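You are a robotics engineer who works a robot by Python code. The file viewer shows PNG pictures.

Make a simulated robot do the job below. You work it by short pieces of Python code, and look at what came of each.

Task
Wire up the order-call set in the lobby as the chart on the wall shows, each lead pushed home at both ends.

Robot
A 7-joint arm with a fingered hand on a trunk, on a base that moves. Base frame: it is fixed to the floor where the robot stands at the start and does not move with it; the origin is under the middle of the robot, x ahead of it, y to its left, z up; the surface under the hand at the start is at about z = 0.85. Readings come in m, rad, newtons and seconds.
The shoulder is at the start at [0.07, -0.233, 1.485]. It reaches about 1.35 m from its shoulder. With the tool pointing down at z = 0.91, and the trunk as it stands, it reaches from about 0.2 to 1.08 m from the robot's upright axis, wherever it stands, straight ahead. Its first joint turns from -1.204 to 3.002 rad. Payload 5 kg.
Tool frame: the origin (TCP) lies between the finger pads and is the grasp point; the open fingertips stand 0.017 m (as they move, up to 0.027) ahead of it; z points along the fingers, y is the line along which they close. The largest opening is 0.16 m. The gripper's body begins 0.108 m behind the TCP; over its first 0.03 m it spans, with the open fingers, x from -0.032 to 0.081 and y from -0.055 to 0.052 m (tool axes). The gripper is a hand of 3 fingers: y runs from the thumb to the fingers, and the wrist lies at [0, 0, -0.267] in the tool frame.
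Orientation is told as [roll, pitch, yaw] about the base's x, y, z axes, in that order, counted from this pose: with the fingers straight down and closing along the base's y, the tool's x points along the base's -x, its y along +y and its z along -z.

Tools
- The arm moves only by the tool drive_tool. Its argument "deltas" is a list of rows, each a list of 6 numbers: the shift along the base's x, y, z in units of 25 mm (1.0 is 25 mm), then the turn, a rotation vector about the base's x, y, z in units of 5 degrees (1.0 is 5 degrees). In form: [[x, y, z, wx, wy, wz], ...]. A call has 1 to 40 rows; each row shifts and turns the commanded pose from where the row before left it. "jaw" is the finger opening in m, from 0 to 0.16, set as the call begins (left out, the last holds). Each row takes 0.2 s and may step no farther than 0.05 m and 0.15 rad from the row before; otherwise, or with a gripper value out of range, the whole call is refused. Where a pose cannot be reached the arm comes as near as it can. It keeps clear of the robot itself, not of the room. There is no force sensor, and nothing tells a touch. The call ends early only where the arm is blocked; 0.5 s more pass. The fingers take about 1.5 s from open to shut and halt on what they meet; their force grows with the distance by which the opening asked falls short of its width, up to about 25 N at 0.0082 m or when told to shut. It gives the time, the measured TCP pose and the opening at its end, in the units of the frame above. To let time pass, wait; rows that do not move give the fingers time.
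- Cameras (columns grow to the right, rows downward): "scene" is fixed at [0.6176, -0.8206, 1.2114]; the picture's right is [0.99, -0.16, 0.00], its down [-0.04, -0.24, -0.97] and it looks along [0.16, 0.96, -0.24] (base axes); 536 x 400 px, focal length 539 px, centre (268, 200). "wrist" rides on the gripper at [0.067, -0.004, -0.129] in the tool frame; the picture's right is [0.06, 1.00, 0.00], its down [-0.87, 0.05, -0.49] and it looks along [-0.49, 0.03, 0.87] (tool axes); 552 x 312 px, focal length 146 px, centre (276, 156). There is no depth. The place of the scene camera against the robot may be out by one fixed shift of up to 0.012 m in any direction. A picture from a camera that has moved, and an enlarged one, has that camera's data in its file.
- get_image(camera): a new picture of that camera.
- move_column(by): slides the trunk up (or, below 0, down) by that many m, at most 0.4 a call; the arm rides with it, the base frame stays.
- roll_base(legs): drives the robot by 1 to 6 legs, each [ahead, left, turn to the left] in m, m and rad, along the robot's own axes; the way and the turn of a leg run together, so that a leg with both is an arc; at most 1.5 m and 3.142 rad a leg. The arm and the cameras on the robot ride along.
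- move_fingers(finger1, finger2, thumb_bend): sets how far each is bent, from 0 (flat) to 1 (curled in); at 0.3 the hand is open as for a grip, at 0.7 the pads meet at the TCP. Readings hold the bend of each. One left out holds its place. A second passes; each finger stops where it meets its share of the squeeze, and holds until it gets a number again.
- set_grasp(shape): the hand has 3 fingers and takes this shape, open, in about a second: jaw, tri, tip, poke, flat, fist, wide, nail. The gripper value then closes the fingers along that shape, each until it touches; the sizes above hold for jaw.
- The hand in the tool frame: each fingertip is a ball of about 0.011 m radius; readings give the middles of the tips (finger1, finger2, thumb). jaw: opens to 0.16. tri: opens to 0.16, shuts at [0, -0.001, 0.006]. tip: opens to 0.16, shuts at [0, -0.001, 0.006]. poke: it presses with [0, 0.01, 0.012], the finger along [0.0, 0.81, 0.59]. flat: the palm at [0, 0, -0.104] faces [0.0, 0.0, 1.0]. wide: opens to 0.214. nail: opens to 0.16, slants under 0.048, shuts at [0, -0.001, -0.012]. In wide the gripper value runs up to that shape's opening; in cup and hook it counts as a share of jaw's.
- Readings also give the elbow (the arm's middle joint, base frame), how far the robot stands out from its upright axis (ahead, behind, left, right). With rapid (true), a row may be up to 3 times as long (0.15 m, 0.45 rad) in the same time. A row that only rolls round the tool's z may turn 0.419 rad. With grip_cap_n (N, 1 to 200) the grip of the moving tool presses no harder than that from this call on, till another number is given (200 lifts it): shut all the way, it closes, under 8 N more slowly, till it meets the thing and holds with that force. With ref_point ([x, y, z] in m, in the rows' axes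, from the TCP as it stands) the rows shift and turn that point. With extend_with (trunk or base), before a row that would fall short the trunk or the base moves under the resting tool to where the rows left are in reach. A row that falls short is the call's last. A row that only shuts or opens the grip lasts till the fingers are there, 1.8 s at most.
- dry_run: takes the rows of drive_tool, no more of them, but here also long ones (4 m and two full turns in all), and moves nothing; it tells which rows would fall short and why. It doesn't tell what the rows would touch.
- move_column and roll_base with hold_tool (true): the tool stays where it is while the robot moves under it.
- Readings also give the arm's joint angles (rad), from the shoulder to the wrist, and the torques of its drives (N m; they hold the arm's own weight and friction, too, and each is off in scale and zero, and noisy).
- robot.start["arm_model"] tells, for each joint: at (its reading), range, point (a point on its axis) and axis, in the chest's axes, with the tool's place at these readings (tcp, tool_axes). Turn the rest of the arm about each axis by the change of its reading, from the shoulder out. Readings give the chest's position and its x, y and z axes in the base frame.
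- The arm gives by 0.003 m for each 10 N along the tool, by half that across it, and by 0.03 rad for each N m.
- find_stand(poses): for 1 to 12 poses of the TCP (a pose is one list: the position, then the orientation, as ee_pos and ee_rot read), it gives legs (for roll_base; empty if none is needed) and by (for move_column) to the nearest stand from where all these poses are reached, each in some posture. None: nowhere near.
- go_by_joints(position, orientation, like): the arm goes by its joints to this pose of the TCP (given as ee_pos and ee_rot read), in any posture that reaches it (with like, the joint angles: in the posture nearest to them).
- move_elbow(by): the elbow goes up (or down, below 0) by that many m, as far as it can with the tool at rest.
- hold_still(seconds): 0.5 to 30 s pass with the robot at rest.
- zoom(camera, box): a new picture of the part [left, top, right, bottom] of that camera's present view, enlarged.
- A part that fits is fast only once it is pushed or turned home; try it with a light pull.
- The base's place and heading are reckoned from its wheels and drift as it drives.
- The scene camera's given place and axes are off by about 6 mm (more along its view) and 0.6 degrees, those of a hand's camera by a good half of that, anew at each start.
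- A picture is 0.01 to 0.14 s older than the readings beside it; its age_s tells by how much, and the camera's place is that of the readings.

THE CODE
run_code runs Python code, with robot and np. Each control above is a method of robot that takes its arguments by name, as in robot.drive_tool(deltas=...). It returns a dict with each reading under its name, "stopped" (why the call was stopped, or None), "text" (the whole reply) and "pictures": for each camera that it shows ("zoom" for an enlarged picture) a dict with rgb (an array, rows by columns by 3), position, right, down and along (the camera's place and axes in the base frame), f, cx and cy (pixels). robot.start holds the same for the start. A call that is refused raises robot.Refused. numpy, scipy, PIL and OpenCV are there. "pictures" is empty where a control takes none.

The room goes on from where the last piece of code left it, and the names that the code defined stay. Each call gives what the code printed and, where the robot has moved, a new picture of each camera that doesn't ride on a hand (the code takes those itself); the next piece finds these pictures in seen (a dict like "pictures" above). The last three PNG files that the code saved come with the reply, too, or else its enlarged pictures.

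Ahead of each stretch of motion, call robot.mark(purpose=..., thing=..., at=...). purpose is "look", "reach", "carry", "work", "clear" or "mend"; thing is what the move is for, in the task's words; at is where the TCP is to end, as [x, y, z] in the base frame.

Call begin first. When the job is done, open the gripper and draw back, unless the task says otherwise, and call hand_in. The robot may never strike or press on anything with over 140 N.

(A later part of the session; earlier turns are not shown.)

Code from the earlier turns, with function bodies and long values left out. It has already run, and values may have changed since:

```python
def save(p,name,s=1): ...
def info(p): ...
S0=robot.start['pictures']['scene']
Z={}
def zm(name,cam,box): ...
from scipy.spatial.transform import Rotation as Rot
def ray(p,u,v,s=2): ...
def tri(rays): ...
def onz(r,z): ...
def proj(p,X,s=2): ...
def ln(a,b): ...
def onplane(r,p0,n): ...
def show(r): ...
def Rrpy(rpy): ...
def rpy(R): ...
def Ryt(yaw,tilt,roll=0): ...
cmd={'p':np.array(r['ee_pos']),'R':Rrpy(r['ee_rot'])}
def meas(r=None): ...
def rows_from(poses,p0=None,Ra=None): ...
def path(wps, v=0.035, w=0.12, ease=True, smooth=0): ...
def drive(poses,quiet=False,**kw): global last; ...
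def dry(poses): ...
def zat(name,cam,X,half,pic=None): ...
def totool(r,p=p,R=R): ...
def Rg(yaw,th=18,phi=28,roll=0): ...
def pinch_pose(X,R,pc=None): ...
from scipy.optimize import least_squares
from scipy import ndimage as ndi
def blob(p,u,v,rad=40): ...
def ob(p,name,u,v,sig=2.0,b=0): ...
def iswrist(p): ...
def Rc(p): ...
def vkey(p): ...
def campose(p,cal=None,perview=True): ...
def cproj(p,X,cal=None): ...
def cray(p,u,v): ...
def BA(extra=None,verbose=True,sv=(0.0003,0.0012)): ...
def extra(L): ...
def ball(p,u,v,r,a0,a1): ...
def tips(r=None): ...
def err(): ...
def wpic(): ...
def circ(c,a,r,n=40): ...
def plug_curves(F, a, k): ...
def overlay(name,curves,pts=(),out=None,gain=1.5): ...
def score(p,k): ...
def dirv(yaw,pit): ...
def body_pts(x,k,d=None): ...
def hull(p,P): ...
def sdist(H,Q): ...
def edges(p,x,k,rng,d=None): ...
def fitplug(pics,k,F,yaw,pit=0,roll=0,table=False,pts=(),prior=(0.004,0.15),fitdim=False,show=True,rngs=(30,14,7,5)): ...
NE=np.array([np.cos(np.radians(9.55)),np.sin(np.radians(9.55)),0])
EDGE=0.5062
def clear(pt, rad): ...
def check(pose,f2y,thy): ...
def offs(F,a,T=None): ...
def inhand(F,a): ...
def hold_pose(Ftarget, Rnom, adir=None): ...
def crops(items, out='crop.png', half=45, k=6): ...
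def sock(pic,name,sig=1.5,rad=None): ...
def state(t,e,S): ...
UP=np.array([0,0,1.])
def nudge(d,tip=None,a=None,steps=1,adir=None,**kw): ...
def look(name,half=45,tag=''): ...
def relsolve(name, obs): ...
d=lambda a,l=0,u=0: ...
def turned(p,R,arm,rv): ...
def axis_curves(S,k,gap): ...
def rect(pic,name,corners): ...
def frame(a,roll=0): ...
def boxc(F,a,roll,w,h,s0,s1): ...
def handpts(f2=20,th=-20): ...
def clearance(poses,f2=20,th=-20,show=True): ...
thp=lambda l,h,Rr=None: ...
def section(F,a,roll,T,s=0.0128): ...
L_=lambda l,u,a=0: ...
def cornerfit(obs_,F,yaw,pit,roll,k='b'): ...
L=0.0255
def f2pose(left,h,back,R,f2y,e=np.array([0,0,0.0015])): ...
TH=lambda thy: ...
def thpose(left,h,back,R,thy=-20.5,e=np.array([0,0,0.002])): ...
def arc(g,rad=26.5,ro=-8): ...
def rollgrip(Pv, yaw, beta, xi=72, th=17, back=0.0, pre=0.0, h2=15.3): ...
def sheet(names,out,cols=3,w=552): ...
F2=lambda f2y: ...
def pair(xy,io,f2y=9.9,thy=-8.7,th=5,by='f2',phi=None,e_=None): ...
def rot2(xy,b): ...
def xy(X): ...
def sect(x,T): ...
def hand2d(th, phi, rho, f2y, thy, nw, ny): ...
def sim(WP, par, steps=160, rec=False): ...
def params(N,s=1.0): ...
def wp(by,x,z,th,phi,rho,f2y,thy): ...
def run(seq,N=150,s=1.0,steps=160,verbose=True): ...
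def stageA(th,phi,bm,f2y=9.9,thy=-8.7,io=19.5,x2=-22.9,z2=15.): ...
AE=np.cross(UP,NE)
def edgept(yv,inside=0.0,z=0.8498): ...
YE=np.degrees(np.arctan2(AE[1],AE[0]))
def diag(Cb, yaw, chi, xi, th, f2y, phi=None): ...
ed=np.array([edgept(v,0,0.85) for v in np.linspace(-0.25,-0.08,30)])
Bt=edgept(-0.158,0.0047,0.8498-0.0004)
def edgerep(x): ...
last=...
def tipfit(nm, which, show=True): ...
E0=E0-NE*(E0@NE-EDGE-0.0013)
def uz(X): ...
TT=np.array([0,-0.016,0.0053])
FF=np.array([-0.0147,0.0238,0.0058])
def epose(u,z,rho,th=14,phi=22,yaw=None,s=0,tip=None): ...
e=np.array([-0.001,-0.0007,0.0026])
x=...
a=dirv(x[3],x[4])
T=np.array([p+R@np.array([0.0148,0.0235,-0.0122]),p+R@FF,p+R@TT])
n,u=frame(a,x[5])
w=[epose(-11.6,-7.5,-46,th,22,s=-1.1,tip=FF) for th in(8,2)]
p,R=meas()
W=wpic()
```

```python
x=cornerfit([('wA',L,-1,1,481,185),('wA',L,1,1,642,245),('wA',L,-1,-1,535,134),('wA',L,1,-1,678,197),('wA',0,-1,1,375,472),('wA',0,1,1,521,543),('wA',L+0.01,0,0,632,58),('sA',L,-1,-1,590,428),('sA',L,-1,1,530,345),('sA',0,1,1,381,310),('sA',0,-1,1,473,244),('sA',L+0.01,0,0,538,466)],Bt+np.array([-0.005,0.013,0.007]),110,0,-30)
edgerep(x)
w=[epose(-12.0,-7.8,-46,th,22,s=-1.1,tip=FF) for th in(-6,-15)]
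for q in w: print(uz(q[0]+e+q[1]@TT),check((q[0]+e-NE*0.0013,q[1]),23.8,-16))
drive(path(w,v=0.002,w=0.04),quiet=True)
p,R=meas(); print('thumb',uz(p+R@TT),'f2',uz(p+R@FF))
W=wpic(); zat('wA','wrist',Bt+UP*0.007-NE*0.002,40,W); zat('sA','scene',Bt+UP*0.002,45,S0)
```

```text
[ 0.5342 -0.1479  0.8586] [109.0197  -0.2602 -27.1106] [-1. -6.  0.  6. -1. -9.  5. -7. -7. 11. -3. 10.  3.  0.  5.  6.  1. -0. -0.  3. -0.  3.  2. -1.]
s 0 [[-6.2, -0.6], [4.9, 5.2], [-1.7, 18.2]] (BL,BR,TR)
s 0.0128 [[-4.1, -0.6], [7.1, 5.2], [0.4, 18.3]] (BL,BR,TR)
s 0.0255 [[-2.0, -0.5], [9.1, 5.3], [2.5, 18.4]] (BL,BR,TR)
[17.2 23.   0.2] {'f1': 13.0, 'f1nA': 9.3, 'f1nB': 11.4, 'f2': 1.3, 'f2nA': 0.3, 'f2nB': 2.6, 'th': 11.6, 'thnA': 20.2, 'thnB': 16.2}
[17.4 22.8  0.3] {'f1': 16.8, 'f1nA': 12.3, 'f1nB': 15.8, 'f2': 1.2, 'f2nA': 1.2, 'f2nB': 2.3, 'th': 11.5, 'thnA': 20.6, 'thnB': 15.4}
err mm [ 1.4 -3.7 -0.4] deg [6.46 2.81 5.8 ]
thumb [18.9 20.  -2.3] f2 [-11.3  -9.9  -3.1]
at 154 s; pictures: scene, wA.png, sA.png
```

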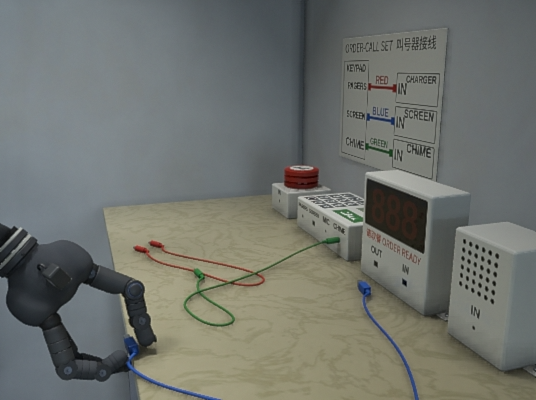

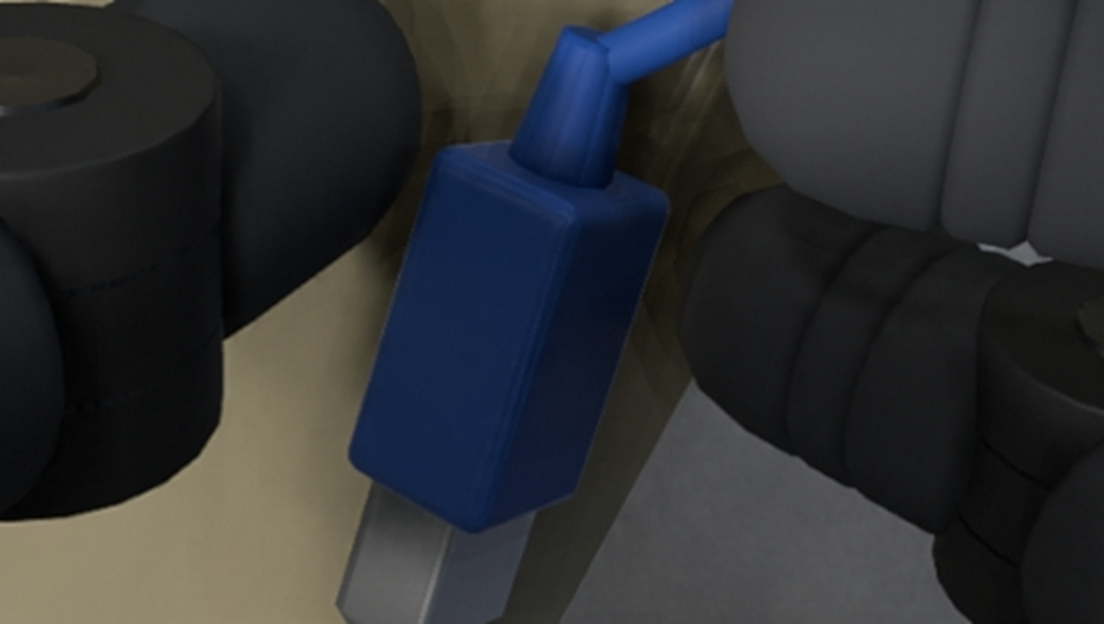

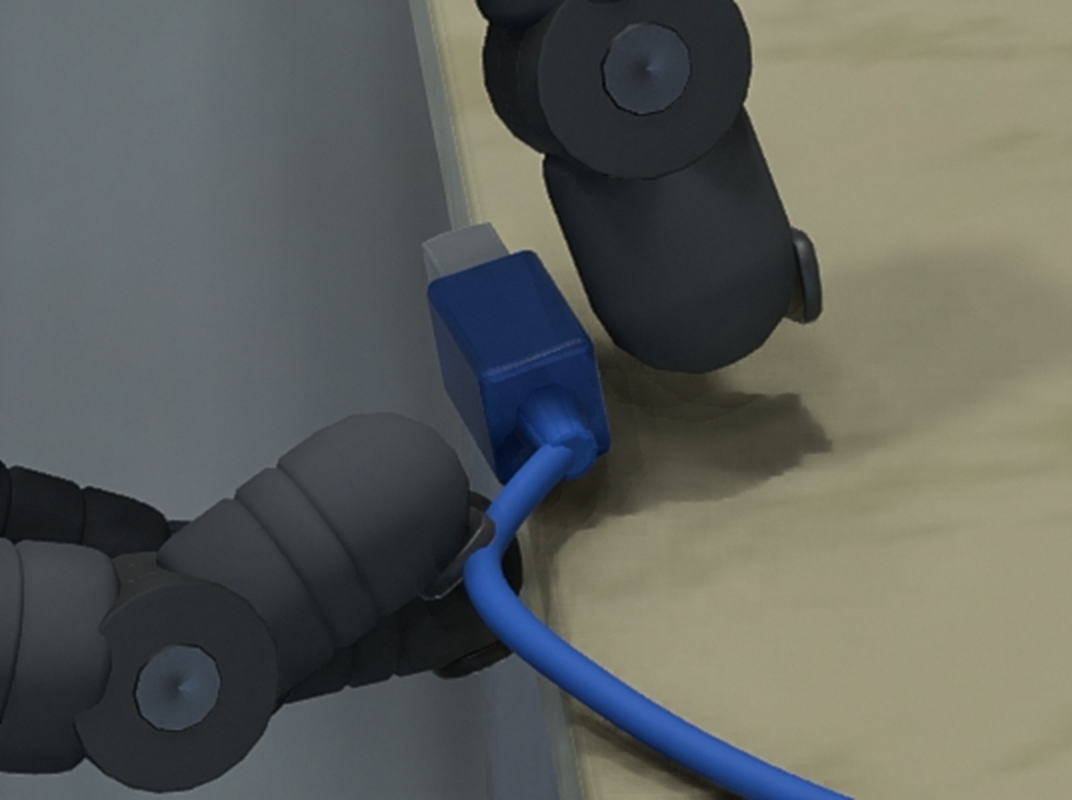

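```python
print(last['text'])
x=cornerfit([('wA',L,-1,1,440,151),('wA',L,1,1,578,212),('wA',L,1,-1,667,198),('wA',0,-1,1,350,460),('wA',0,1,1,474,533),('wA',0,1,-1,576,494),('wA',L+0.01,0,0,594,48),('sA',L,-1,-1,609,447),('sA',L,-1,1,591,338),('sA',L,1,1,482,379),('sA',0,1,1,428,287),('sA',0,-1,1,529,250),('sA',L+0.01,0,0,572,454)],Bt+np.array([-0.002,0.013,0.007]),108,0,-10)
edgerep(x); a=dirv(x[3],x[4]); p,R=meas(); T=np.array([p+R@np.array([0.0148,0.0235,-0.0122]),p+R@FF,p+R@TT])
n,u=frame(a,x[5])
for nm,t in zip(('f1','f2','th'),T): print(nm,'left/up/behind',np.round([(t-x[:3])@n*1000,(t-x[:3])@u*1000,-(t-x[:3])@a*1000],1))
```

```text
clock: 154.1
ee_pos: [0.5472, -0.169, 0.8636]
ee_rot: [-0.717, 0.329, 1.941]
finger_gap: 0.0319
shape: fingers
bend: [0.69, 0.63, 0.67]
fingertips: [[0.0148, 0.0235, -0.0122], [-0.0145, 0.0255, 0.0062], [-0.0005, -0.0175, 0.0046]]
joint angles: [0.937, 0.721, -2.244, 2.243, 1.501, -1.278, -3.051]
joint torques: [33.85, 12.39, 13.33, 7.79, 7.41, 2.91, -6.07]
elbow: [0.4099, -0.5789, 1.2038]
joints allow a turn about the tool's z of: [6.283, 0.0]
trunk travel left (down, up): [-0.875, 0.065]
robot x, y, heading: [-0.0002, -0.0002, -0.001]
stands out: [0.58, 0.28, 0.28, 0.683]
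chest position: [0.0034, -0.0057, 1.4833]
chest axes: [[1.0, -0.0001, -0.002], [0.0001, 1.0, 0.0038], [0.002, -0.0038, 1.0]]
[ 0.5376 -0.1452  0.8569] [108.7515  -2.3951  -7.1629] [-3. -2. -1.  4.  6. -5. -4.  6.  2.  8. -1.  0.  4. -7.  6.  5. -1.  1.  1. -1.  0. -1.  4. -0.  0. -2.]
s 0 [[-5.4, -0.9], [7.1, 0.6], [5.2, 15.2]] (BL,BR,TR)
s 0.0128 [[-3.3, -0.4], [9.1, 1.2], [7.2, 15.7]] (BL,BR,TR)
s 0.0255 [[-1.3, 0.1], [11.1, 1.7], [9.2, 16.3]] (BL,BR,TR)
f1 left/up/behind [23.   6.7 43. ]
f2 left/up/behind [ 15.1 -16.   18.1]
th left/up/behind [-18.2   9.7  23.4]
at 154 s; pictures: none, as the robot has not moved
```

```python
r=robot.dry_run(deltas=[[0,0,0,0,0,0]]); print(r['text']); print(tips())
tl=np.array(last['fingertips']); print(cmd['p']+tl@cmd['R'].T)
print({k:v for k,v in r.items() if k not in('text','pictures')})
```

```text
every row is in reach
fingertips at the last pose, as now bent (base frame): [[0.532, -0.192, 0.862], [0.534, -0.167, 0.838], [0.565, -0.159, 0.871]]
[[ 0.529  -0.1932  0.8625]
 [ 0.5306 -0.1681  0.8386]
 [ 0.5612 -0.1603  0.871 ]]
[[ 0.5253 -0.1876  0.8645]
 [ 0.5305 -0.1657  0.8382]
 [ 0.5603 -0.1572  0.8712]]
{'stopped': None, 'every row is in reach': '', 'fingertips at the last pose, as now bent (base frame)': [[0.532, -0.192, 0.862], [0.534, -0.167, 0.838], [0.565, -0.159, 0.871]]}
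at 154 s; pictures: scene
```

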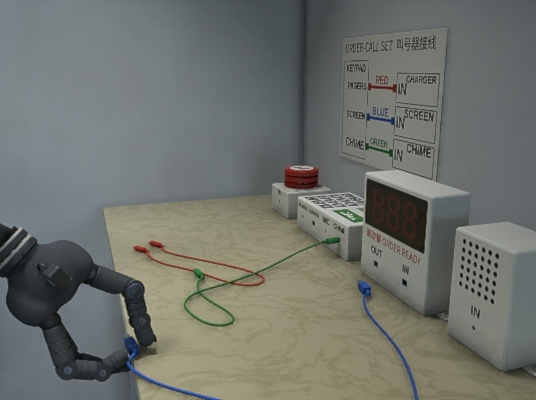

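```python
def resync():
    K='fingertips at the last pose, as now bent (base frame)'; acc=[]
    for k in range(10):
        o=(k-4.5)*0.0001; r=robot.dry_run(deltas=[[o/0.025]*3+[0,0,0]]); acc.append(np.array(r[K])-o)
    Tc=np.mean(acc,0); tl=np.array(last['fingertips']); p,R=meas()
    Rk=Rot.align_vectors(Tc-Tc.mean(0),tl-tl.mean(0))[0].as_matrix()
    print('R diff deg',np.degrees(Rot.from_matrix(Rk@R.T).as_rotvec()).round(2))
    cmd['R']=R.copy(); cmd['p']=Tc.mean(0)-R@tl.mean(0); print('err',np.round(err()*1000,1))
resync()
def angles(R,yaw=YE):
    s=least_squares(lambda v:Rot.from_matrix(Rg(yaw,*v)@R.T).as_rotvec(),[0,20,-40.]); return s.x
print(angles(cmd['R']))
for th,phi in((-6,20),(-4,22),(-2,22),(0,22),(-2,25)):
    q=epose(-12.0,-7.6,-47,th,phi,s=2.5,tip=FF); r=robot.dry_run(deltas=rows_from([q])); print(th,phi,r['text'].split('\n')[0][:120])
```

```text
R diff deg [ 0.34  0.09 -0.47]
err [-3.4 -1.1  0.3]
[ -6.0673  21.2427 -44.1622]
-6 20 would fall short: row 1 (row 1: joint 5, 7 at its end (1 is at the shoulder); short by 0.008 m and 0.052 rad; another po
-4 22 every row is in reach
-2 22 every row is in reach
0 22 every row is in reach
-2 25 every row is in reach
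at 154 s; pictures: scene
```

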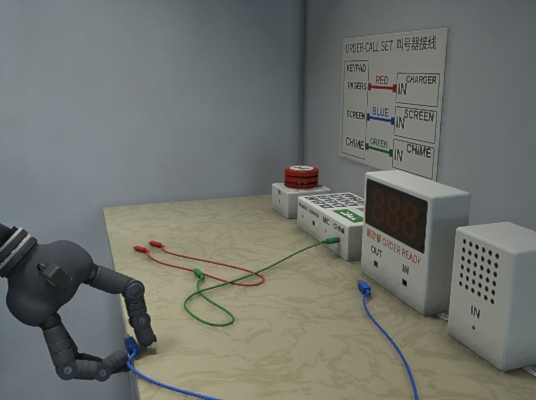

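```python
e=np.array([-0.001,-0.001,0.0028]); TT=np.array([0,-0.017,0.0052]); FF=np.array([-0.0147,0.0243,0.0059])
q=epose(-12.3,-7.2,-47,-4,25,s=1.0,tip=FF); dry([q])
robot.mark(purpose='reach',thing='blue lead plug: grip across its diagonal',at=q[0].tolist())
drive(path([q],v=0.002,w=0.03),quiet=True)
p,R=meas(); print('thumb',uz(p+R@TT),'f2',uz(p+R@FF), last['joint angles'])
W=wpic(); zat('wA','wrist',Bt+UP*0.007,40,W); zat('sA','scene',Bt+UP*0.004,36,S0)
```

```text
would fall short: row 1 (row 1: joint 5, 7 at its end (1 is at the shoulder); short by 0.006 m and 0.052 rad; another posture of the arm reaches the last pose; with extend_with the robot looks for a place from which the rows are in reach)
fingertips at the last pose, as now bent (base frame): [[0.529, -0.188, 0.863], [0.53, -0.163, 0.839], [0.559, -0.153, 0.873]]
err mm [-1.  -3.8 -1.7] deg [0.1  0.46 0.09]
thumb [16.8 20.4  2.4] f2 [-12.9 -11.6  -1.7] [0.97, 0.721, -2.316, 2.239, 1.459, -1.208, -3.021]
at 156 s; pictures: scene, wA.png, sA.png
```

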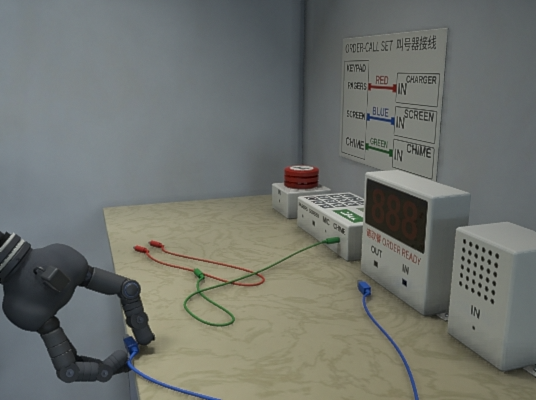

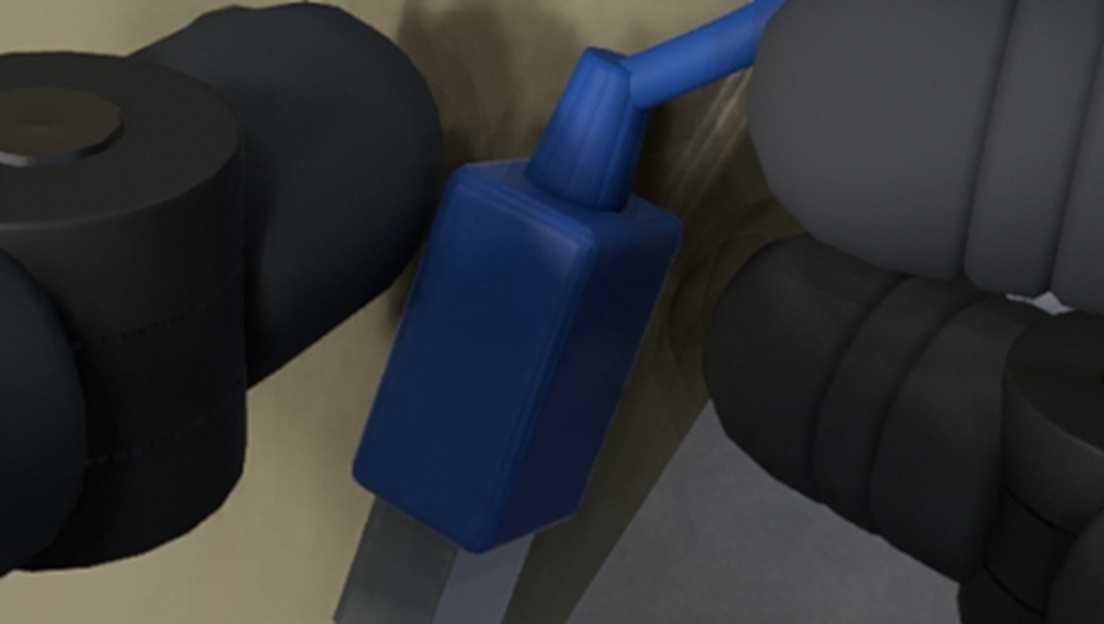

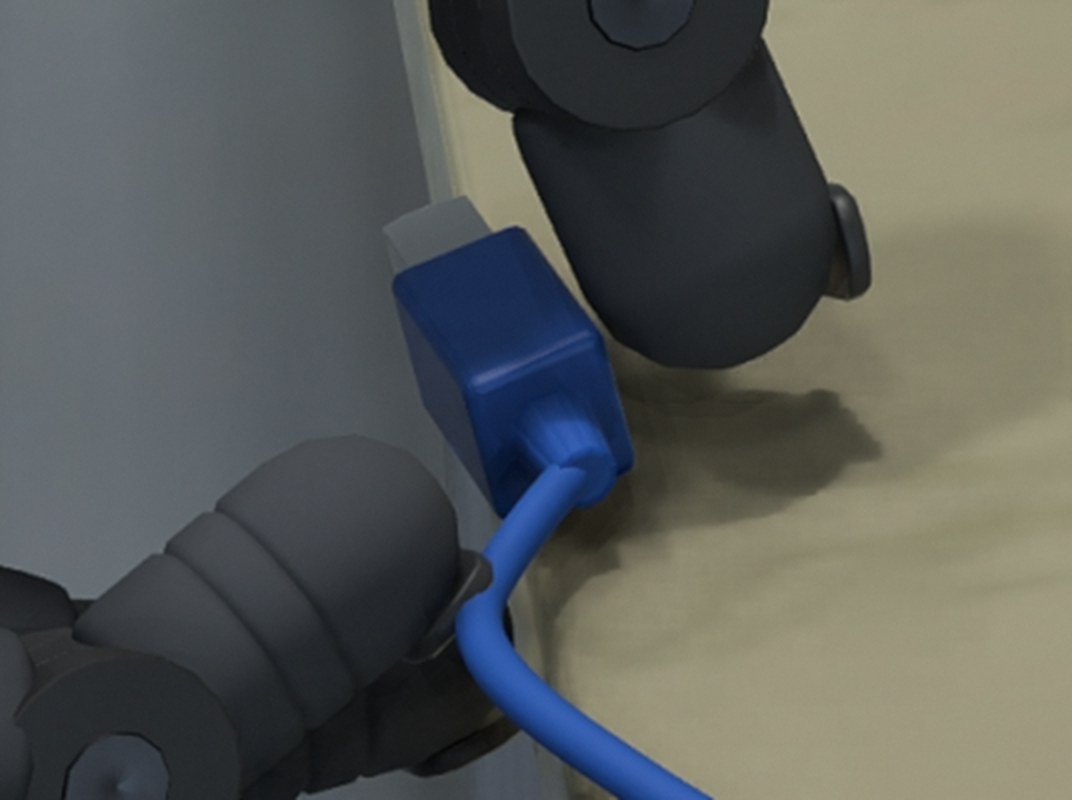

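```python
AM=robot.start['arm_model']
def fk(qj,chest=None):
    chest=chest or (np.array(last['chest position']),np.array(last['chest axes']).T)
    Rm=np.eye(3); t=np.zeros(3); pts=[]
    for i in range(7):
        ax=np.array(AM['axis'][i]); ax/=np.linalg.norm(ax); pt=np.array(AM['point'][i]); pts.append(chest[0]+chest[1]@(Rm@pt+t))
        dR=Rot.from_rotvec(ax*(qj[i]-AM['at'][i])).as_matrix(); t=Rm@(pt-dR@pt)+t; Rm=Rm@dR
    return chest[0]+chest[1]@(Rm@np.array(AM['tcp'])+t),chest[1]@Rm@np.array(AM['tool_axes']).T,pts
def ik(pose,q0,q3=None,dz=0):
    ch=(np.array(last['chest position'])+UP*dz,np.array(last['chest axes']).T)
    def res(q):
        p_,R_,_=fk(q,ch); return np.r_[(p_-pose[0])*10,Rot.from_matrix(R_@pose[1].T).as_rotvec(),(q[1]-q3) if q3 is not None else 0,(q-q0)*1e-4]
    s=least_squares(res,q0); return s.x,fk(s.x,ch)[2][3]
qj=np.array(last['joint angles']); print(fk(qj)[0],last['ee_pos'],last['elbow'],last['text'][-10:])
for th in(-4,-14):
  q=epose(-12.3,-7.2,-47,th,25,s=1.0,tip=FF)
  for dz in(0,0.06,-0.1):
    for j2 in(0.3,0.5,0.72,0.9,1.1):
        s,el=ik(q,qj,j2,dz); print(th,dz,np.round(s,2),np.round(el,3))
```

```text
[ 0.5424 -0.1653  0.8645] [0.5447, -0.1662, 0.8629] [0.4193, -0.5819, 1.217] 044, 1.0]]
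-4 0 [ 1.26  0.3  -2.87  2.2   2.07 -1.35 -3.01] [ 0.57  -0.393  1.285]
-4 0 [ 1.19  0.5  -2.68  2.22  1.74 -1.29 -2.94] [ 0.52  -0.491  1.267]
-4 0 [ 0.97  0.72 -2.3   2.23  1.45 -1.21 -3.02] [ 0.416 -0.586  1.213]
-4 0 [ 0.49  0.88 -1.65  2.25  1.01 -1.11 -3.06] [ 0.247 -0.645  1.14 ]
-4 0 [ 0.55  0.97 -1.63  2.27  0.59 -1.08 -2.67] [ 0.248 -0.68   1.187]
-4 0.06 [ 1.27  0.3  -2.93  2.1   1.57 -1.35 -2.44] [ 0.572 -0.396  1.352]
-4 0.06 [ 1.17  0.5  -2.7   2.11  1.44 -1.27 -2.6 ] [ 0.516 -0.492  1.318]
-4 0.06 [ 0.92  0.72 -2.3   2.12  1.25 -1.16 -2.8 ] [ 0.404 -0.586  1.258]
-4 0.06 [ 0.45  0.87 -1.65  2.14  0.9  -1.03 -2.92] [ 0.238 -0.64   1.189]
-4 0.06 [ 0.49  0.94 -1.63  2.16  0.61 -0.99 -2.67] [ 0.238 -0.667  1.223]
-4 -0.1 [ 1.25  0.3  -2.55  2.41  3.04 -1.28 -4.25] [ 0.573 -0.383  1.183]
-4 -0.1 [ 1.09  0.5  -2.34  2.41  2.56 -1.27 -4.05] [ 0.503 -0.482  1.126]
-4 -0.1 [ 0.65  0.72 -1.79  2.42  1.92 -1.24 -3.91] [ 0.334 -0.579  1.025]
-4 -0.1 [ 0.55  0.89 -1.63  2.43  1.22 -1.25 -3.32] [ 0.267 -0.647  1.054]
-4 -0.1 [ 0.74  1.03 -1.6   2.44  0.16 -1.31 -2.27] [ 0.284 -0.698  1.143]
-14 0 [ 1.03  0.3  -2.33  2.14  3.2  -1.26 -4.6 ] [ 0.52  -0.376  1.181]
-14 0 [ 0.78  0.5  -2.06  2.15  2.44 -1.21 -4.12] [ 0.413 -0.476  1.11 ]
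-14 0 [ 0.39  0.68 -1.59  2.21  1.66 -1.11 -3.74] [ 0.243 -0.56   1.058]
-14 0 [ 0.46  0.8  -1.64  2.24  1.28 -1.15 -3.33] [ 0.251 -0.614  1.109]
-14 0 [ 0.76  0.91 -1.7   2.28  0.07 -1.39 -2.1 ] [ 0.321 -0.658  1.209]
-14 0.06 [ 0.96  0.3  -2.41  1.98  2.89 -1.36 -4.21] [ 0.497 -0.378  1.209]
-14 0.06 [ 0.81  0.5  -2.22  2.03  2.15 -1.27 -3.68] [ 0.419 -0.479  1.178]
-14 0.06 [ 0.38  0.69 -1.62  2.09  1.47 -1.09 -3.5 ] [ 0.236 -0.564  1.118]
-14 0.06 [ 0.44  0.79 -1.66  2.13  1.15 -1.11 -3.16] [ 0.245 -0.609  1.16 ]
-14 0.06 [ 0.52  0.88 -1.67  2.16  0.74 -1.13 -2.76] [ 0.258 -0.646  1.208]
-14 -0.1 [ 1.59  0.3  -2.85  2.41  0.89 -1.71 -1.86] [ 0.608 -0.393  1.362]
-14 -0.1 [ 1.51  0.5  -2.64  2.41  0.56 -1.7  -1.81] [ 0.566 -0.491  1.323]
-14 -0.1 [ 1.3   0.72 -2.28  2.41  0.13 -1.69 -1.74] [ 0.487 -0.586  1.245]
-14 -0.1 [ 0.51  0.83 -1.6   2.42  1.43 -1.23 -3.55] [ 0.265 -0.626  1.028]
-14 -0.1 [ 0.79  0.94 -1.59  2.43 -0.22 -1.53 -1.89] [ 0.325 -0.667  1.128]
at 156 s; pictures: none, as the robot has not moved
```

```python
resync(); print(angles(cmd['R']))
for rho in(-46,-49):
  for th in(-6,-4,-2,0):
    o=[]
    for phi in(22,25,28,31):
        q=epose(-12.3,-7.2,rho,th,phi,s=1.0,tip=FF); r=robot.dry_run(deltas=rows_from(path([q],v=0.002,w=0.03))); o.append('ok' if r['text'].startswith('every') else '--')
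    print(rho,th,o)
```

```text
R diff deg [ 0.29  0.2  -0.11]
err [-3.4 -2.4 -0.3]
[ -3.8154  24.9337 -46.5604]
-46 -6 ['--', '--', 'ok', 'ok']
-46 -4 ['ok', 'ok', 'ok', 'ok']
-46 -2 ['ok', 'ok', 'ok', 'ok']
-46 0 ['ok', 'ok', 'ok', 'ok']
-49 -6 ['--', 'ok', 'ok', '--']
-49 -4 ['ok', '--', '--', 'ok']
-49 -2 ['ok', 'ok', 'ok', 'ok']
-49 0 ['ok', 'ok', 'ok', 'ok']
at 156 s; pictures: scene
```

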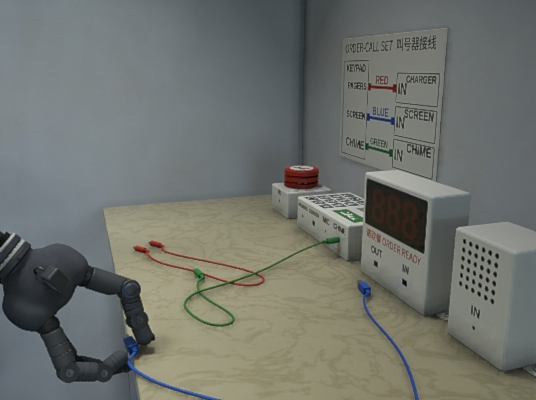

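```python
def safe(poses,**kw):
    for i in range(0,len(poses),40):
        if i==0:
            r=robot.dry_run(deltas=rows_from(poses[:40]))
            if not r['text'].startswith('every'): print('NOT DRIVEN:',r['text']); return None
    return drive(poses,quiet=True,**kw)
e=np.array([-0.002,-0.0018,0.0015])
q=epose(-12.5,-7.4,-47,-2,28,s=0.5,tip=FF)
safe(path([q],v=0.002,w=0.03))
p,R=meas(); print('thumb',uz(p+R@TT),'f2',uz(p+R@FF), last['joint angles'])
W=wpic(); zat('wA','wrist',Bt+UP*0.007,40,W); zat('sA','scene',Bt+UP*0.004,36,S0)
```

```text
err mm [-2.5 -1.  -0.7] deg [-0.17 -0.41 -0.22]
thumb [16.3 22.5  7.8] f2 [-12.7  -9.7   1.3] [0.883, 0.791, -2.189, 2.253, 1.318, -1.148, -3.047]
at 158 s; pictures: scene, wA.png, sA.png
```

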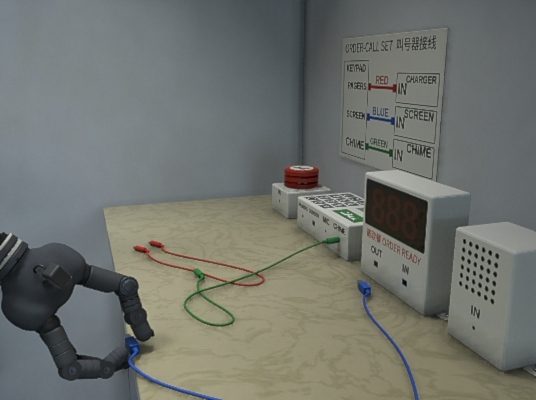

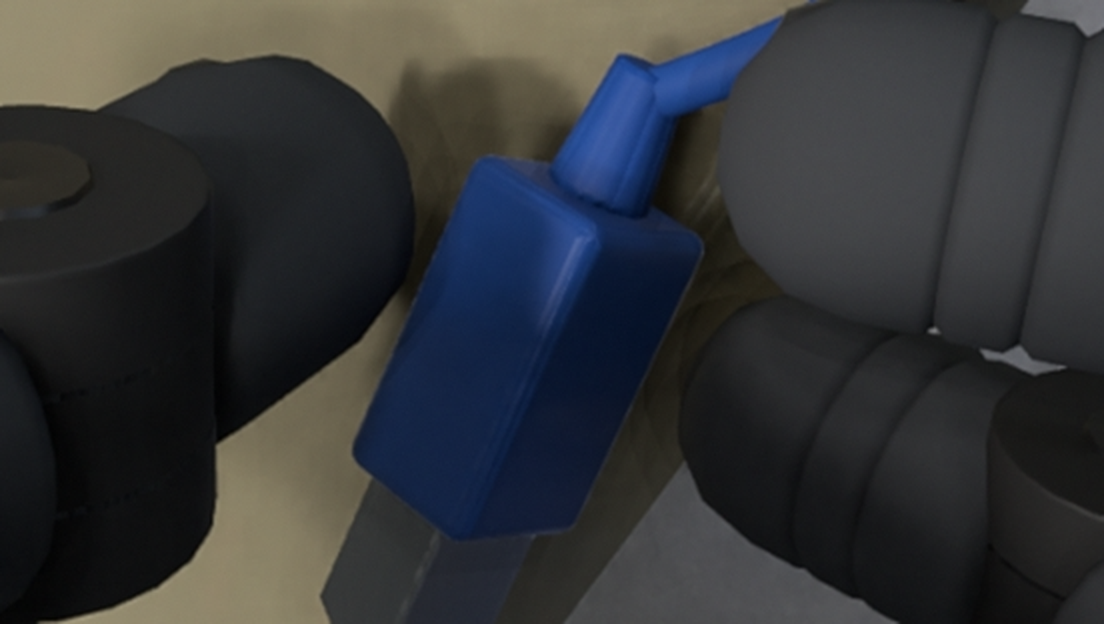

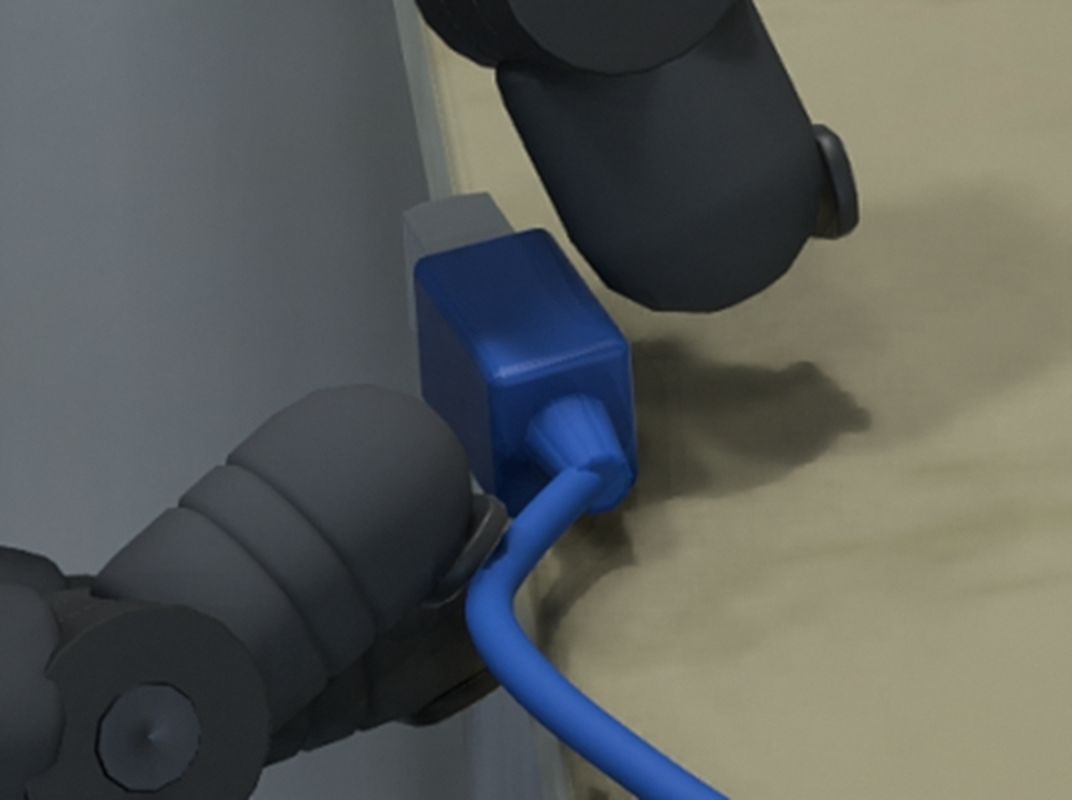

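```python
def rel(x):
    a_=dirv(x[3],x[4]); n,u=frame(a_,x[5]); p,R=meas(); T=np.array([p+R@np.array([0.0148,0.0235,-0.0122]),p+R@FF,p+R@TT]); o=[]
    for nm,t in zip(('f1','f2','th'),T):
        v=np.array([(t-x[:3])@n,(t-x[:3])@u,-(t-x[:3])@a_])*1000; o.append(v); print(nm,'left/up/behind',np.round(v,1))
    f,t=o[1][:2]-[6.35,-7.35],o[2][:2]-[-6.35,7.35]
    print('chi %.0f gap %.1f | xi %.0f gap %.1f | iota %.1f'%(np.degrees(np.arctan2(-f[1],f[0])),np.linalg.norm(f)-10.5,np.degrees(np.arctan2(t[1],-t[0])),np.linalg.norm(t)-11.6,np.degrees(np.arctan2(o[2][1]-o[1][1],o[1][0]-o[2][0]))))
    return T
x=cornerfit([('wA',L,-1,1,483,157),('wA',L,1,1,597,230),('wA',L,1,-1,703,241),('wA',0,-1,1,353,462),('wA',0,1,1,459,539),('wA',0,1,-1,574,527),('wA',L+0.01,0,0,647,80),('sA',L,-1,-1,636,480),('sA',L,-1,1,629,342),('sA',L,1,1,490,380),('sA',0,1,1,415,263),('sA',0,-1,1,545,229),('sA',L+0.01,0,0,600,483)],x[:3],108,0,0)
F,a,y=fitplug(['wA','sA'],'b',x[:3],np.degrees(x[3]),roll=np.degrees(x[5]),show=False)
edgerep(y); T=rel(y)
for n in('wA','sA'): overlay(n,boxc(F,a,y[5],0.0127,0.0147,0,-L)+[ed],[(T[0],0.0105),(T[1],0.0105),(T[2],0.0116)])
```

```text
[ 0.5372 -0.1447  0.8567] [110.9063  -1.5873  -1.3812] [-14.  -4.  -7.   2.  -1.  -4. -10.  -4.  -7.   7.  -6.   1.  -4. -10.  -1.  13.  -9.   7.  -4.   7.  -8.   9.  -7.   7.  -6.   5.]
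F [ 0.5376 -0.1443  0.8556] yaw/pit/roll [111.02  -0.67   1.29] dims [25.5 12.7 14.7] n [169, 85] rms px [1.02, 1.67]
s 0 [[-6.4, -1.5], [6.1, -1.7], [6.4, 13.0]] (BL,BR,TR)
s 0.0128 [[-3.8, -1.3], [8.6, -1.6], [8.9, 13.1]] (BL,BR,TR)
s 0.0255 [[-1.3, -1.2], [11.2, -1.4], [11.4, 13.3]] (BL,BR,TR)
f1 left/up/behind [23.8  7.2 38.2]
f2 left/up/behind [ 14.2 -15.9  14.3]
th left/up/behind [-14.8  16.9  14.1]
chi 47 gap 1.2 | xi 49 gap 1.1 | iota 48.6
at 158 s; pictures: wA_o.png, sA_o.png
```

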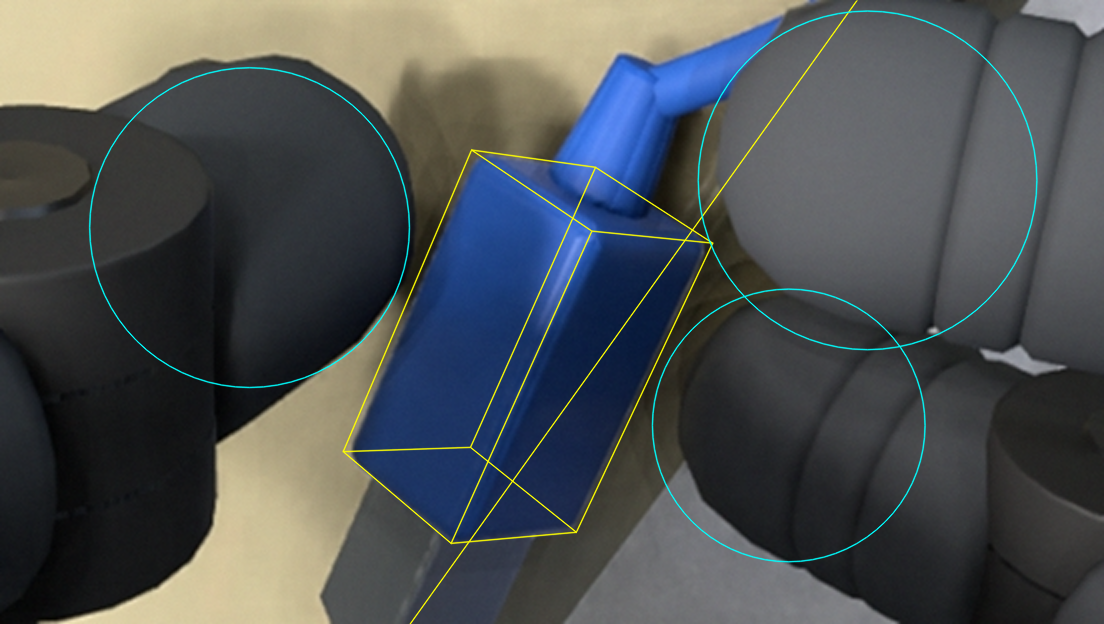

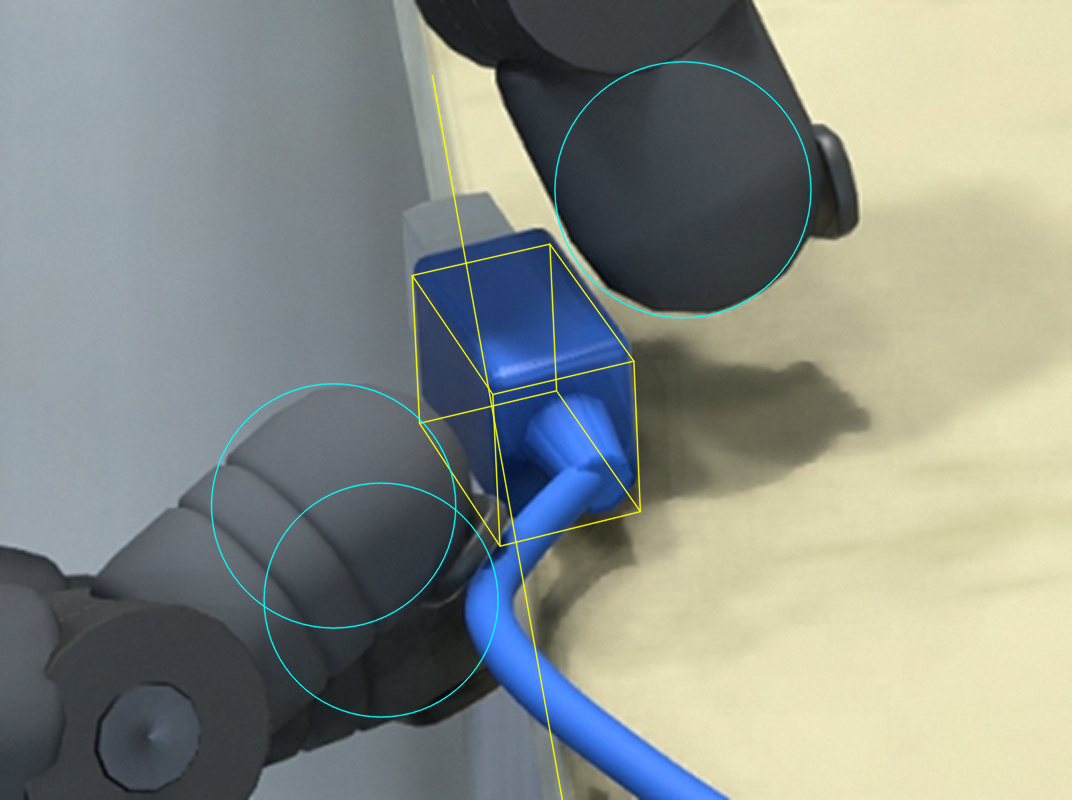

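```python
last=robot.move_fingers(finger2=0.657,thumb_bend=0.703); print(last['fingertips'],last['bend'],np.round(err()*1000,1))
W=wpic(); zat('wA','wrist',Bt+UP*0.007,40,W); zat('sA','scene',Bt+UP*0.004,36,S0)
```

```text
[[0.0148, 0.0235, -0.0122], [-0.0151, 0.0231, 0.0069], [0.0003, -0.0115, 0.0053]] [0.69, 0.64, 0.7] [-3.7 -2.5 -0.7]
at 160 s; pictures: scene, wA.png, sA.png
```

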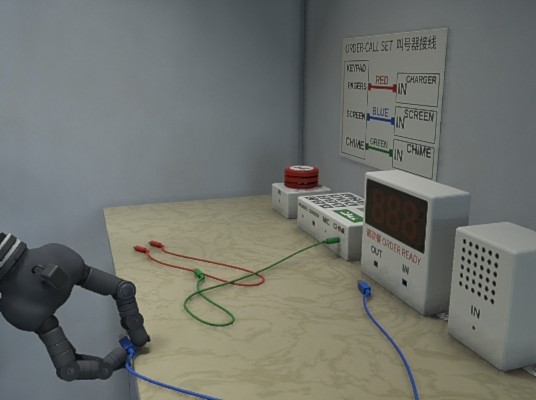

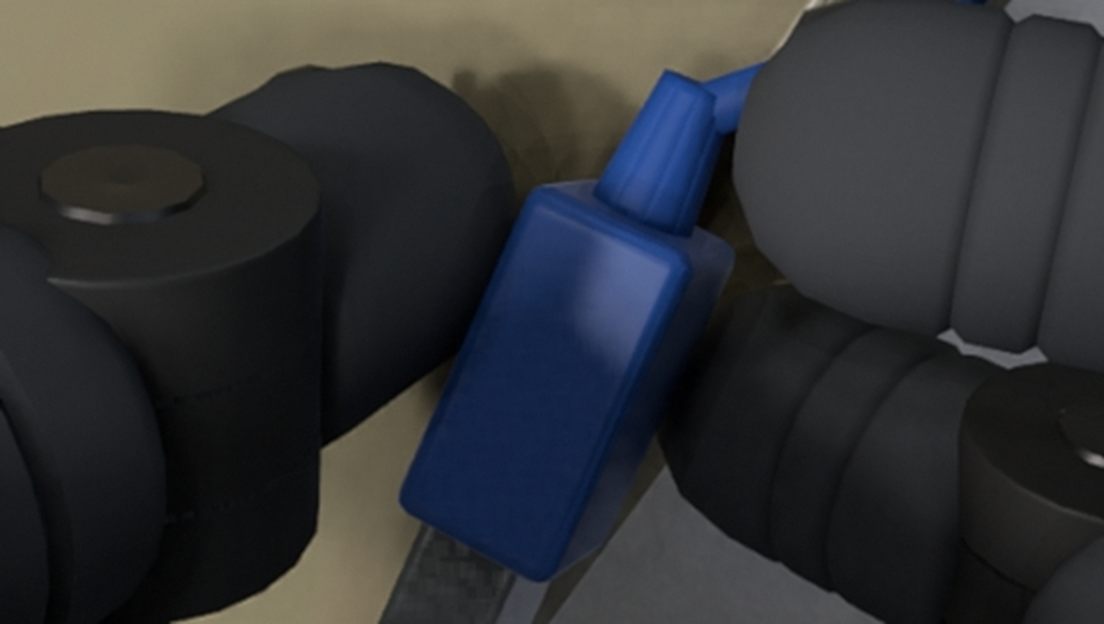

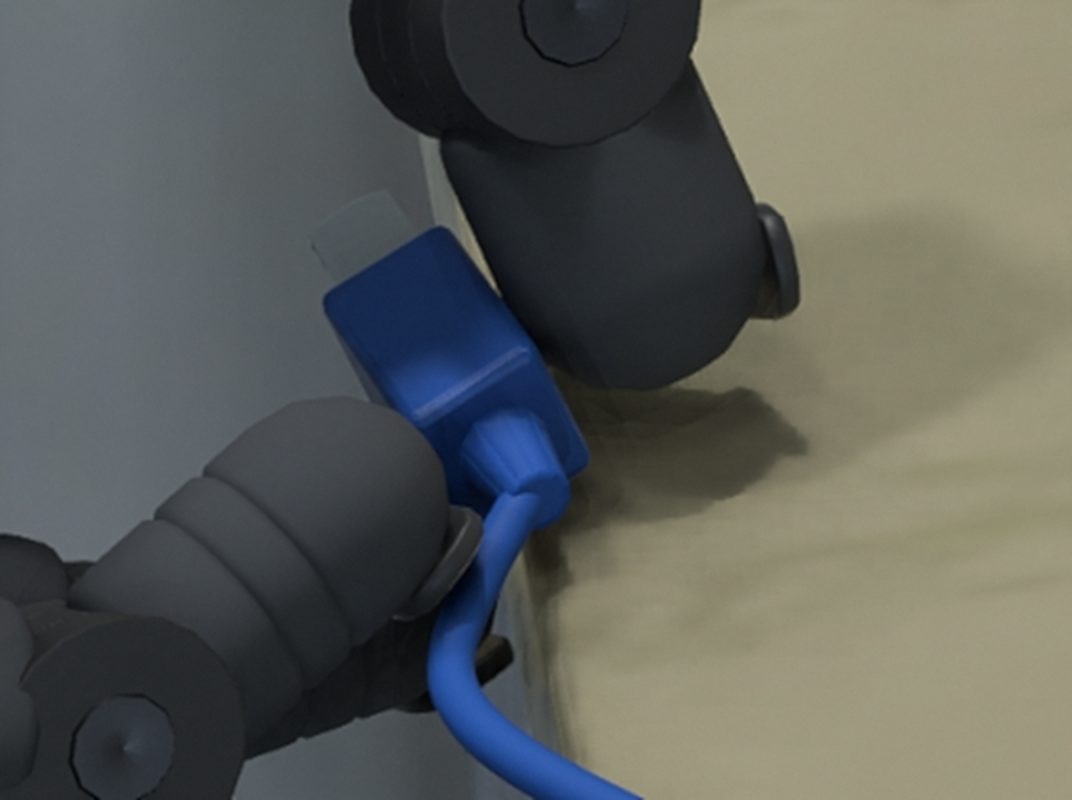

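```python
x=cornerfit([('wA',L,-1,1,535,189),('wA',L,1,1,690,262),('wA',L,1,-1,733,253),('wA',0,-1,1,400,500),('wA',0,1,1,542,581),('wA',L+0.01,0,0,690,88),('sA',L,-1,-1,588,466),('sA',L,-1,1,534,350),('sA',L,1,1,412,420),('sA',0,1,1,324,300),('sA',0,-1,1,445,226),('sA',L+0.01,0,0,539,502)],x[:3],110,0,-20)
F,a,y=fitplug(['wA'],'b',x[:3],np.degrees(x[3]),pit=np.degrees(x[4]),roll=np.degrees(x[5]),show=False,prior=(0.001,0.05))
def tipfit(nm,which,z=None):
    p=Z[nm]; o,Rc_=campose(p); pp,R=meas(); t=np.array(last['fingertips'][which]); t[0]=[0.015,-0.0147,0][which]; t[2]=z or [0,0.0062,0.0053][which]; rad=[0.0105,0.0105,0.0116][which]
    g=np.asarray(p['rgb']).astype(float); ang=np.radians(np.linspace(*{1:(150,265),2:(-75,45)}[which],40))
    for it,rg in enumerate((34,12)):
        X=pp+R@t; c=(X-o)/np.linalg.norm(X-o); al=np.arcsin(rad/np.linalg.norm(X-o)); e1=Rc_[:,0]-c*(c@Rc_[:,0]); e1/=np.linalg.norm(e1); e2=np.cross(c,e1); uc=cproj(p,X); D=[]
        for k in ang:
            uv=cproj(p,o+c*np.cos(al)+np.sin(al)*(e1*np.cos(k)+e2*np.sin(k))); dn=(uv-uc)/np.linalg.norm(uv-uc); tt=np.arange(-rg,rg,0.5); q=(uv+np.outer(tt,dn))/2-0.5
            if q.min()<0 or q[:,0].max()>g.shape[1]-1 or q[:,1].max()>g.shape[0]-1: continue
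            v=np.array([ndi.gaussian_filter1d(ndi.map_coordinates(g[...,j],[q[:,1],q[:,0]],order=1),3,order=1) for j in range(3)]); m=np.linalg.norm(v,axis=0); i=m.argmax()
            if m[i]>0.6: D.append(cray(p,*(uv+dn*tt[i]))[1])
        D=np.array(D)
        s=least_squares(lambda z:np.r_[(np.linalg.norm(np.cross(pp+R@np.r_[z,t[2]]-o,D),axis=1)-rad)*1e4],t[:2],loss='cauchy',x_scale=1e-3); t[:2]=s.x
    print(['f1','f2','thumb'][which],np.round(t*1000,1),'n',len(D),'med',round(float(np.median(np.abs(s.fun)))/10,2)); return t
FF=tipfit('wA',1); TT=tipfit('wA',2)
edgerep(x); T=rel(x); T=rel(y)
for n in('wA','sA'): overlay(n,boxc(F,a,y[5],0.0127,0.0147,0,-L)+[ed],[(T[1],0.0105),(T[2],0.0116)])
```

```text
[ 0.5318 -0.1478  0.8589] [112.5608   0.7407 -19.907 ] [ -6.  -6.  -3.   1.   6.  -9. -11.   9.  -6.  11.   6.  -4.   6.   5.  -1.   1.  -3.   8.  -2.   2.  -2.   3.  -1.  -1.]
F [ 0.5318 -0.1476  0.8583] yaw/pit/roll [113.66   2.5  -20.09] dims [25.5 12.7 14.7] n [125] rms px [0.53]
f2 [-14.7  23.3   6.2] n 38 med 0.16
thumb [  0.7 -10.8   5.3] n 40 med 0.13
s 0 [[-9.7, 0.0], [1.9, 4.3], [-2.9, 18.2]] (BL,BR,TR)
s 0.0128 [[-6.9, -0.2], [4.8, 4.2], [-0.0, 18.0]] (BL,BR,TR)
s 0.0255 [[-4.0, -0.3], [7.6, 4.0], [2.8, 17.8]] (BL,BR,TR)
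f1 left/up/behind [16.6 11.8 37.3]
f2 left/up/behind [ 14.7 -14.   14. ]
th left/up/behind [-18.    3.9  16.7]
chi 38 gap 0.2 | xi -16 gap 0.5 | iota 28.7
f1 left/up/behind [16.8 13.7 36.9]
f2 left/up/behind [ 14.8 -12.8  14.5]
th left/up/behind [-18.    5.1  16.9]
chi 33 gap -0.5 | xi -11 gap 0.2 | iota 28.7
at 160 s; pictures: wA_o.png, sA_o.png
```

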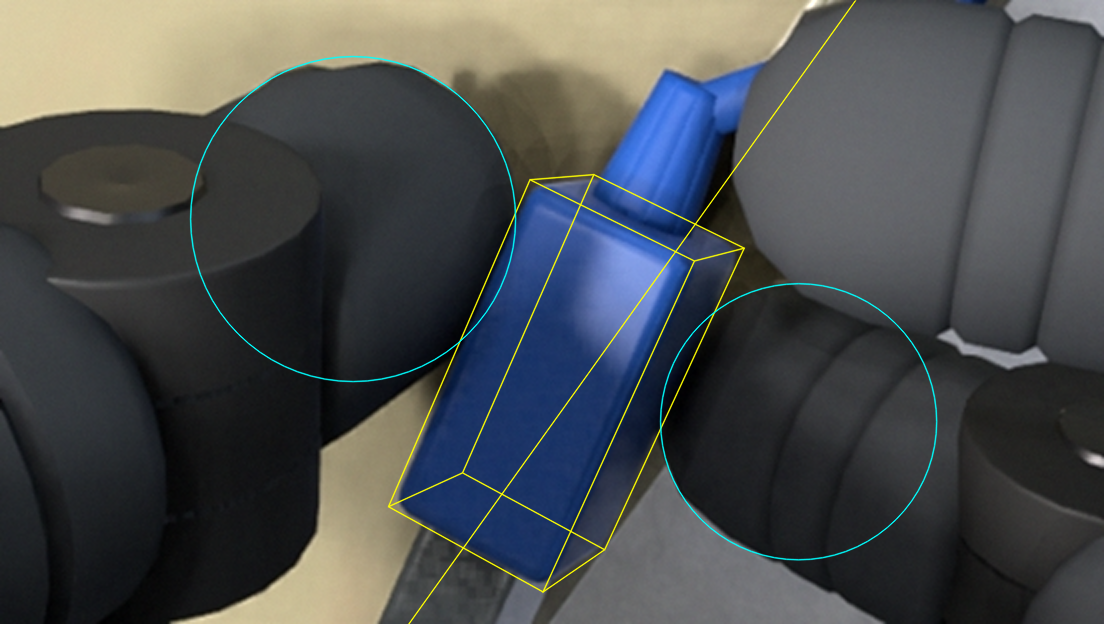

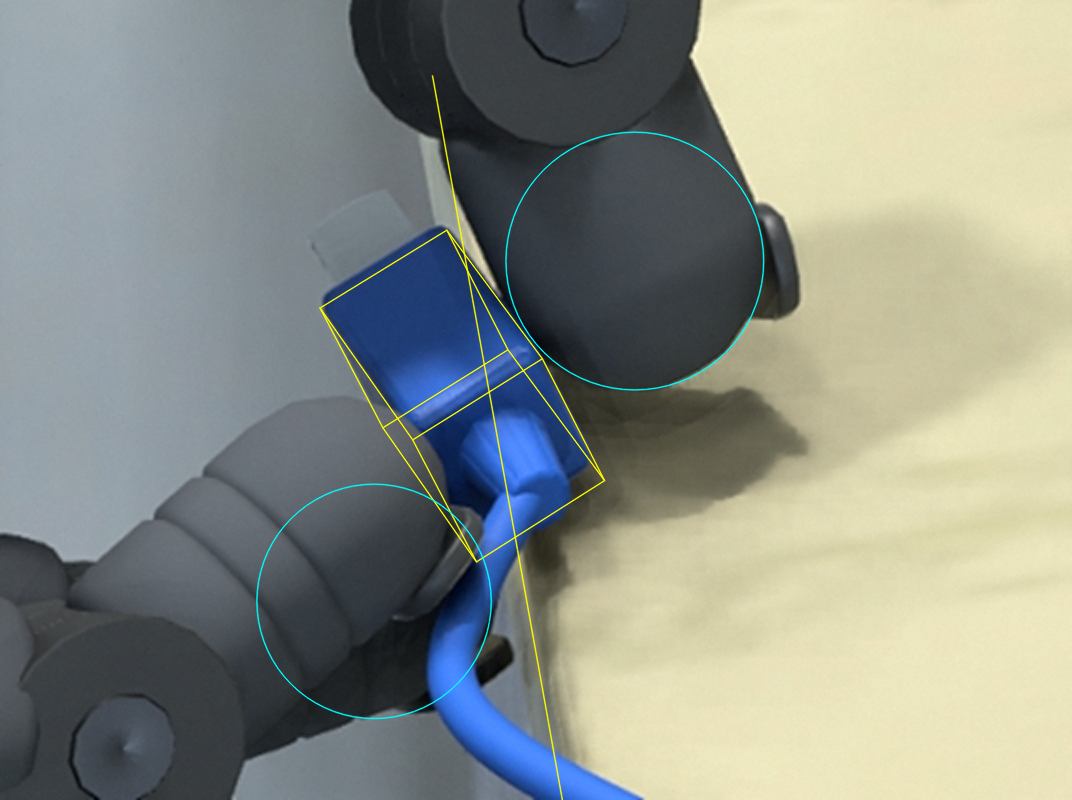

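```python
last=robot.move_fingers(finger2=0.638,thumb_bend=0.68); print(last['fingertips'],last['bend'],np.round(err()*1000,1))
W=wpic(); zat('wA','wrist',Bt+UP*0.007,40,W); zat('sA','scene',Bt+UP*0.004,36,S0)
FF=tipfit('wA',1); TT=tipfit('wA',2)
```

```text
[[0.0148, 0.0235, -0.0122], [-0.016, 0.0246, 0.0068], [0.0001, -0.0163, 0.0049]] [0.69, 0.63, 0.68] [-3.6 -0.8 -0.2]
f2 [-15.6  24.9   6.2] n 39 med 0.19
thumb [ -0.7 -15.    5.3] n 40 med 0.04
at 161 s; pictures: scene, wA.png, sA.png
```

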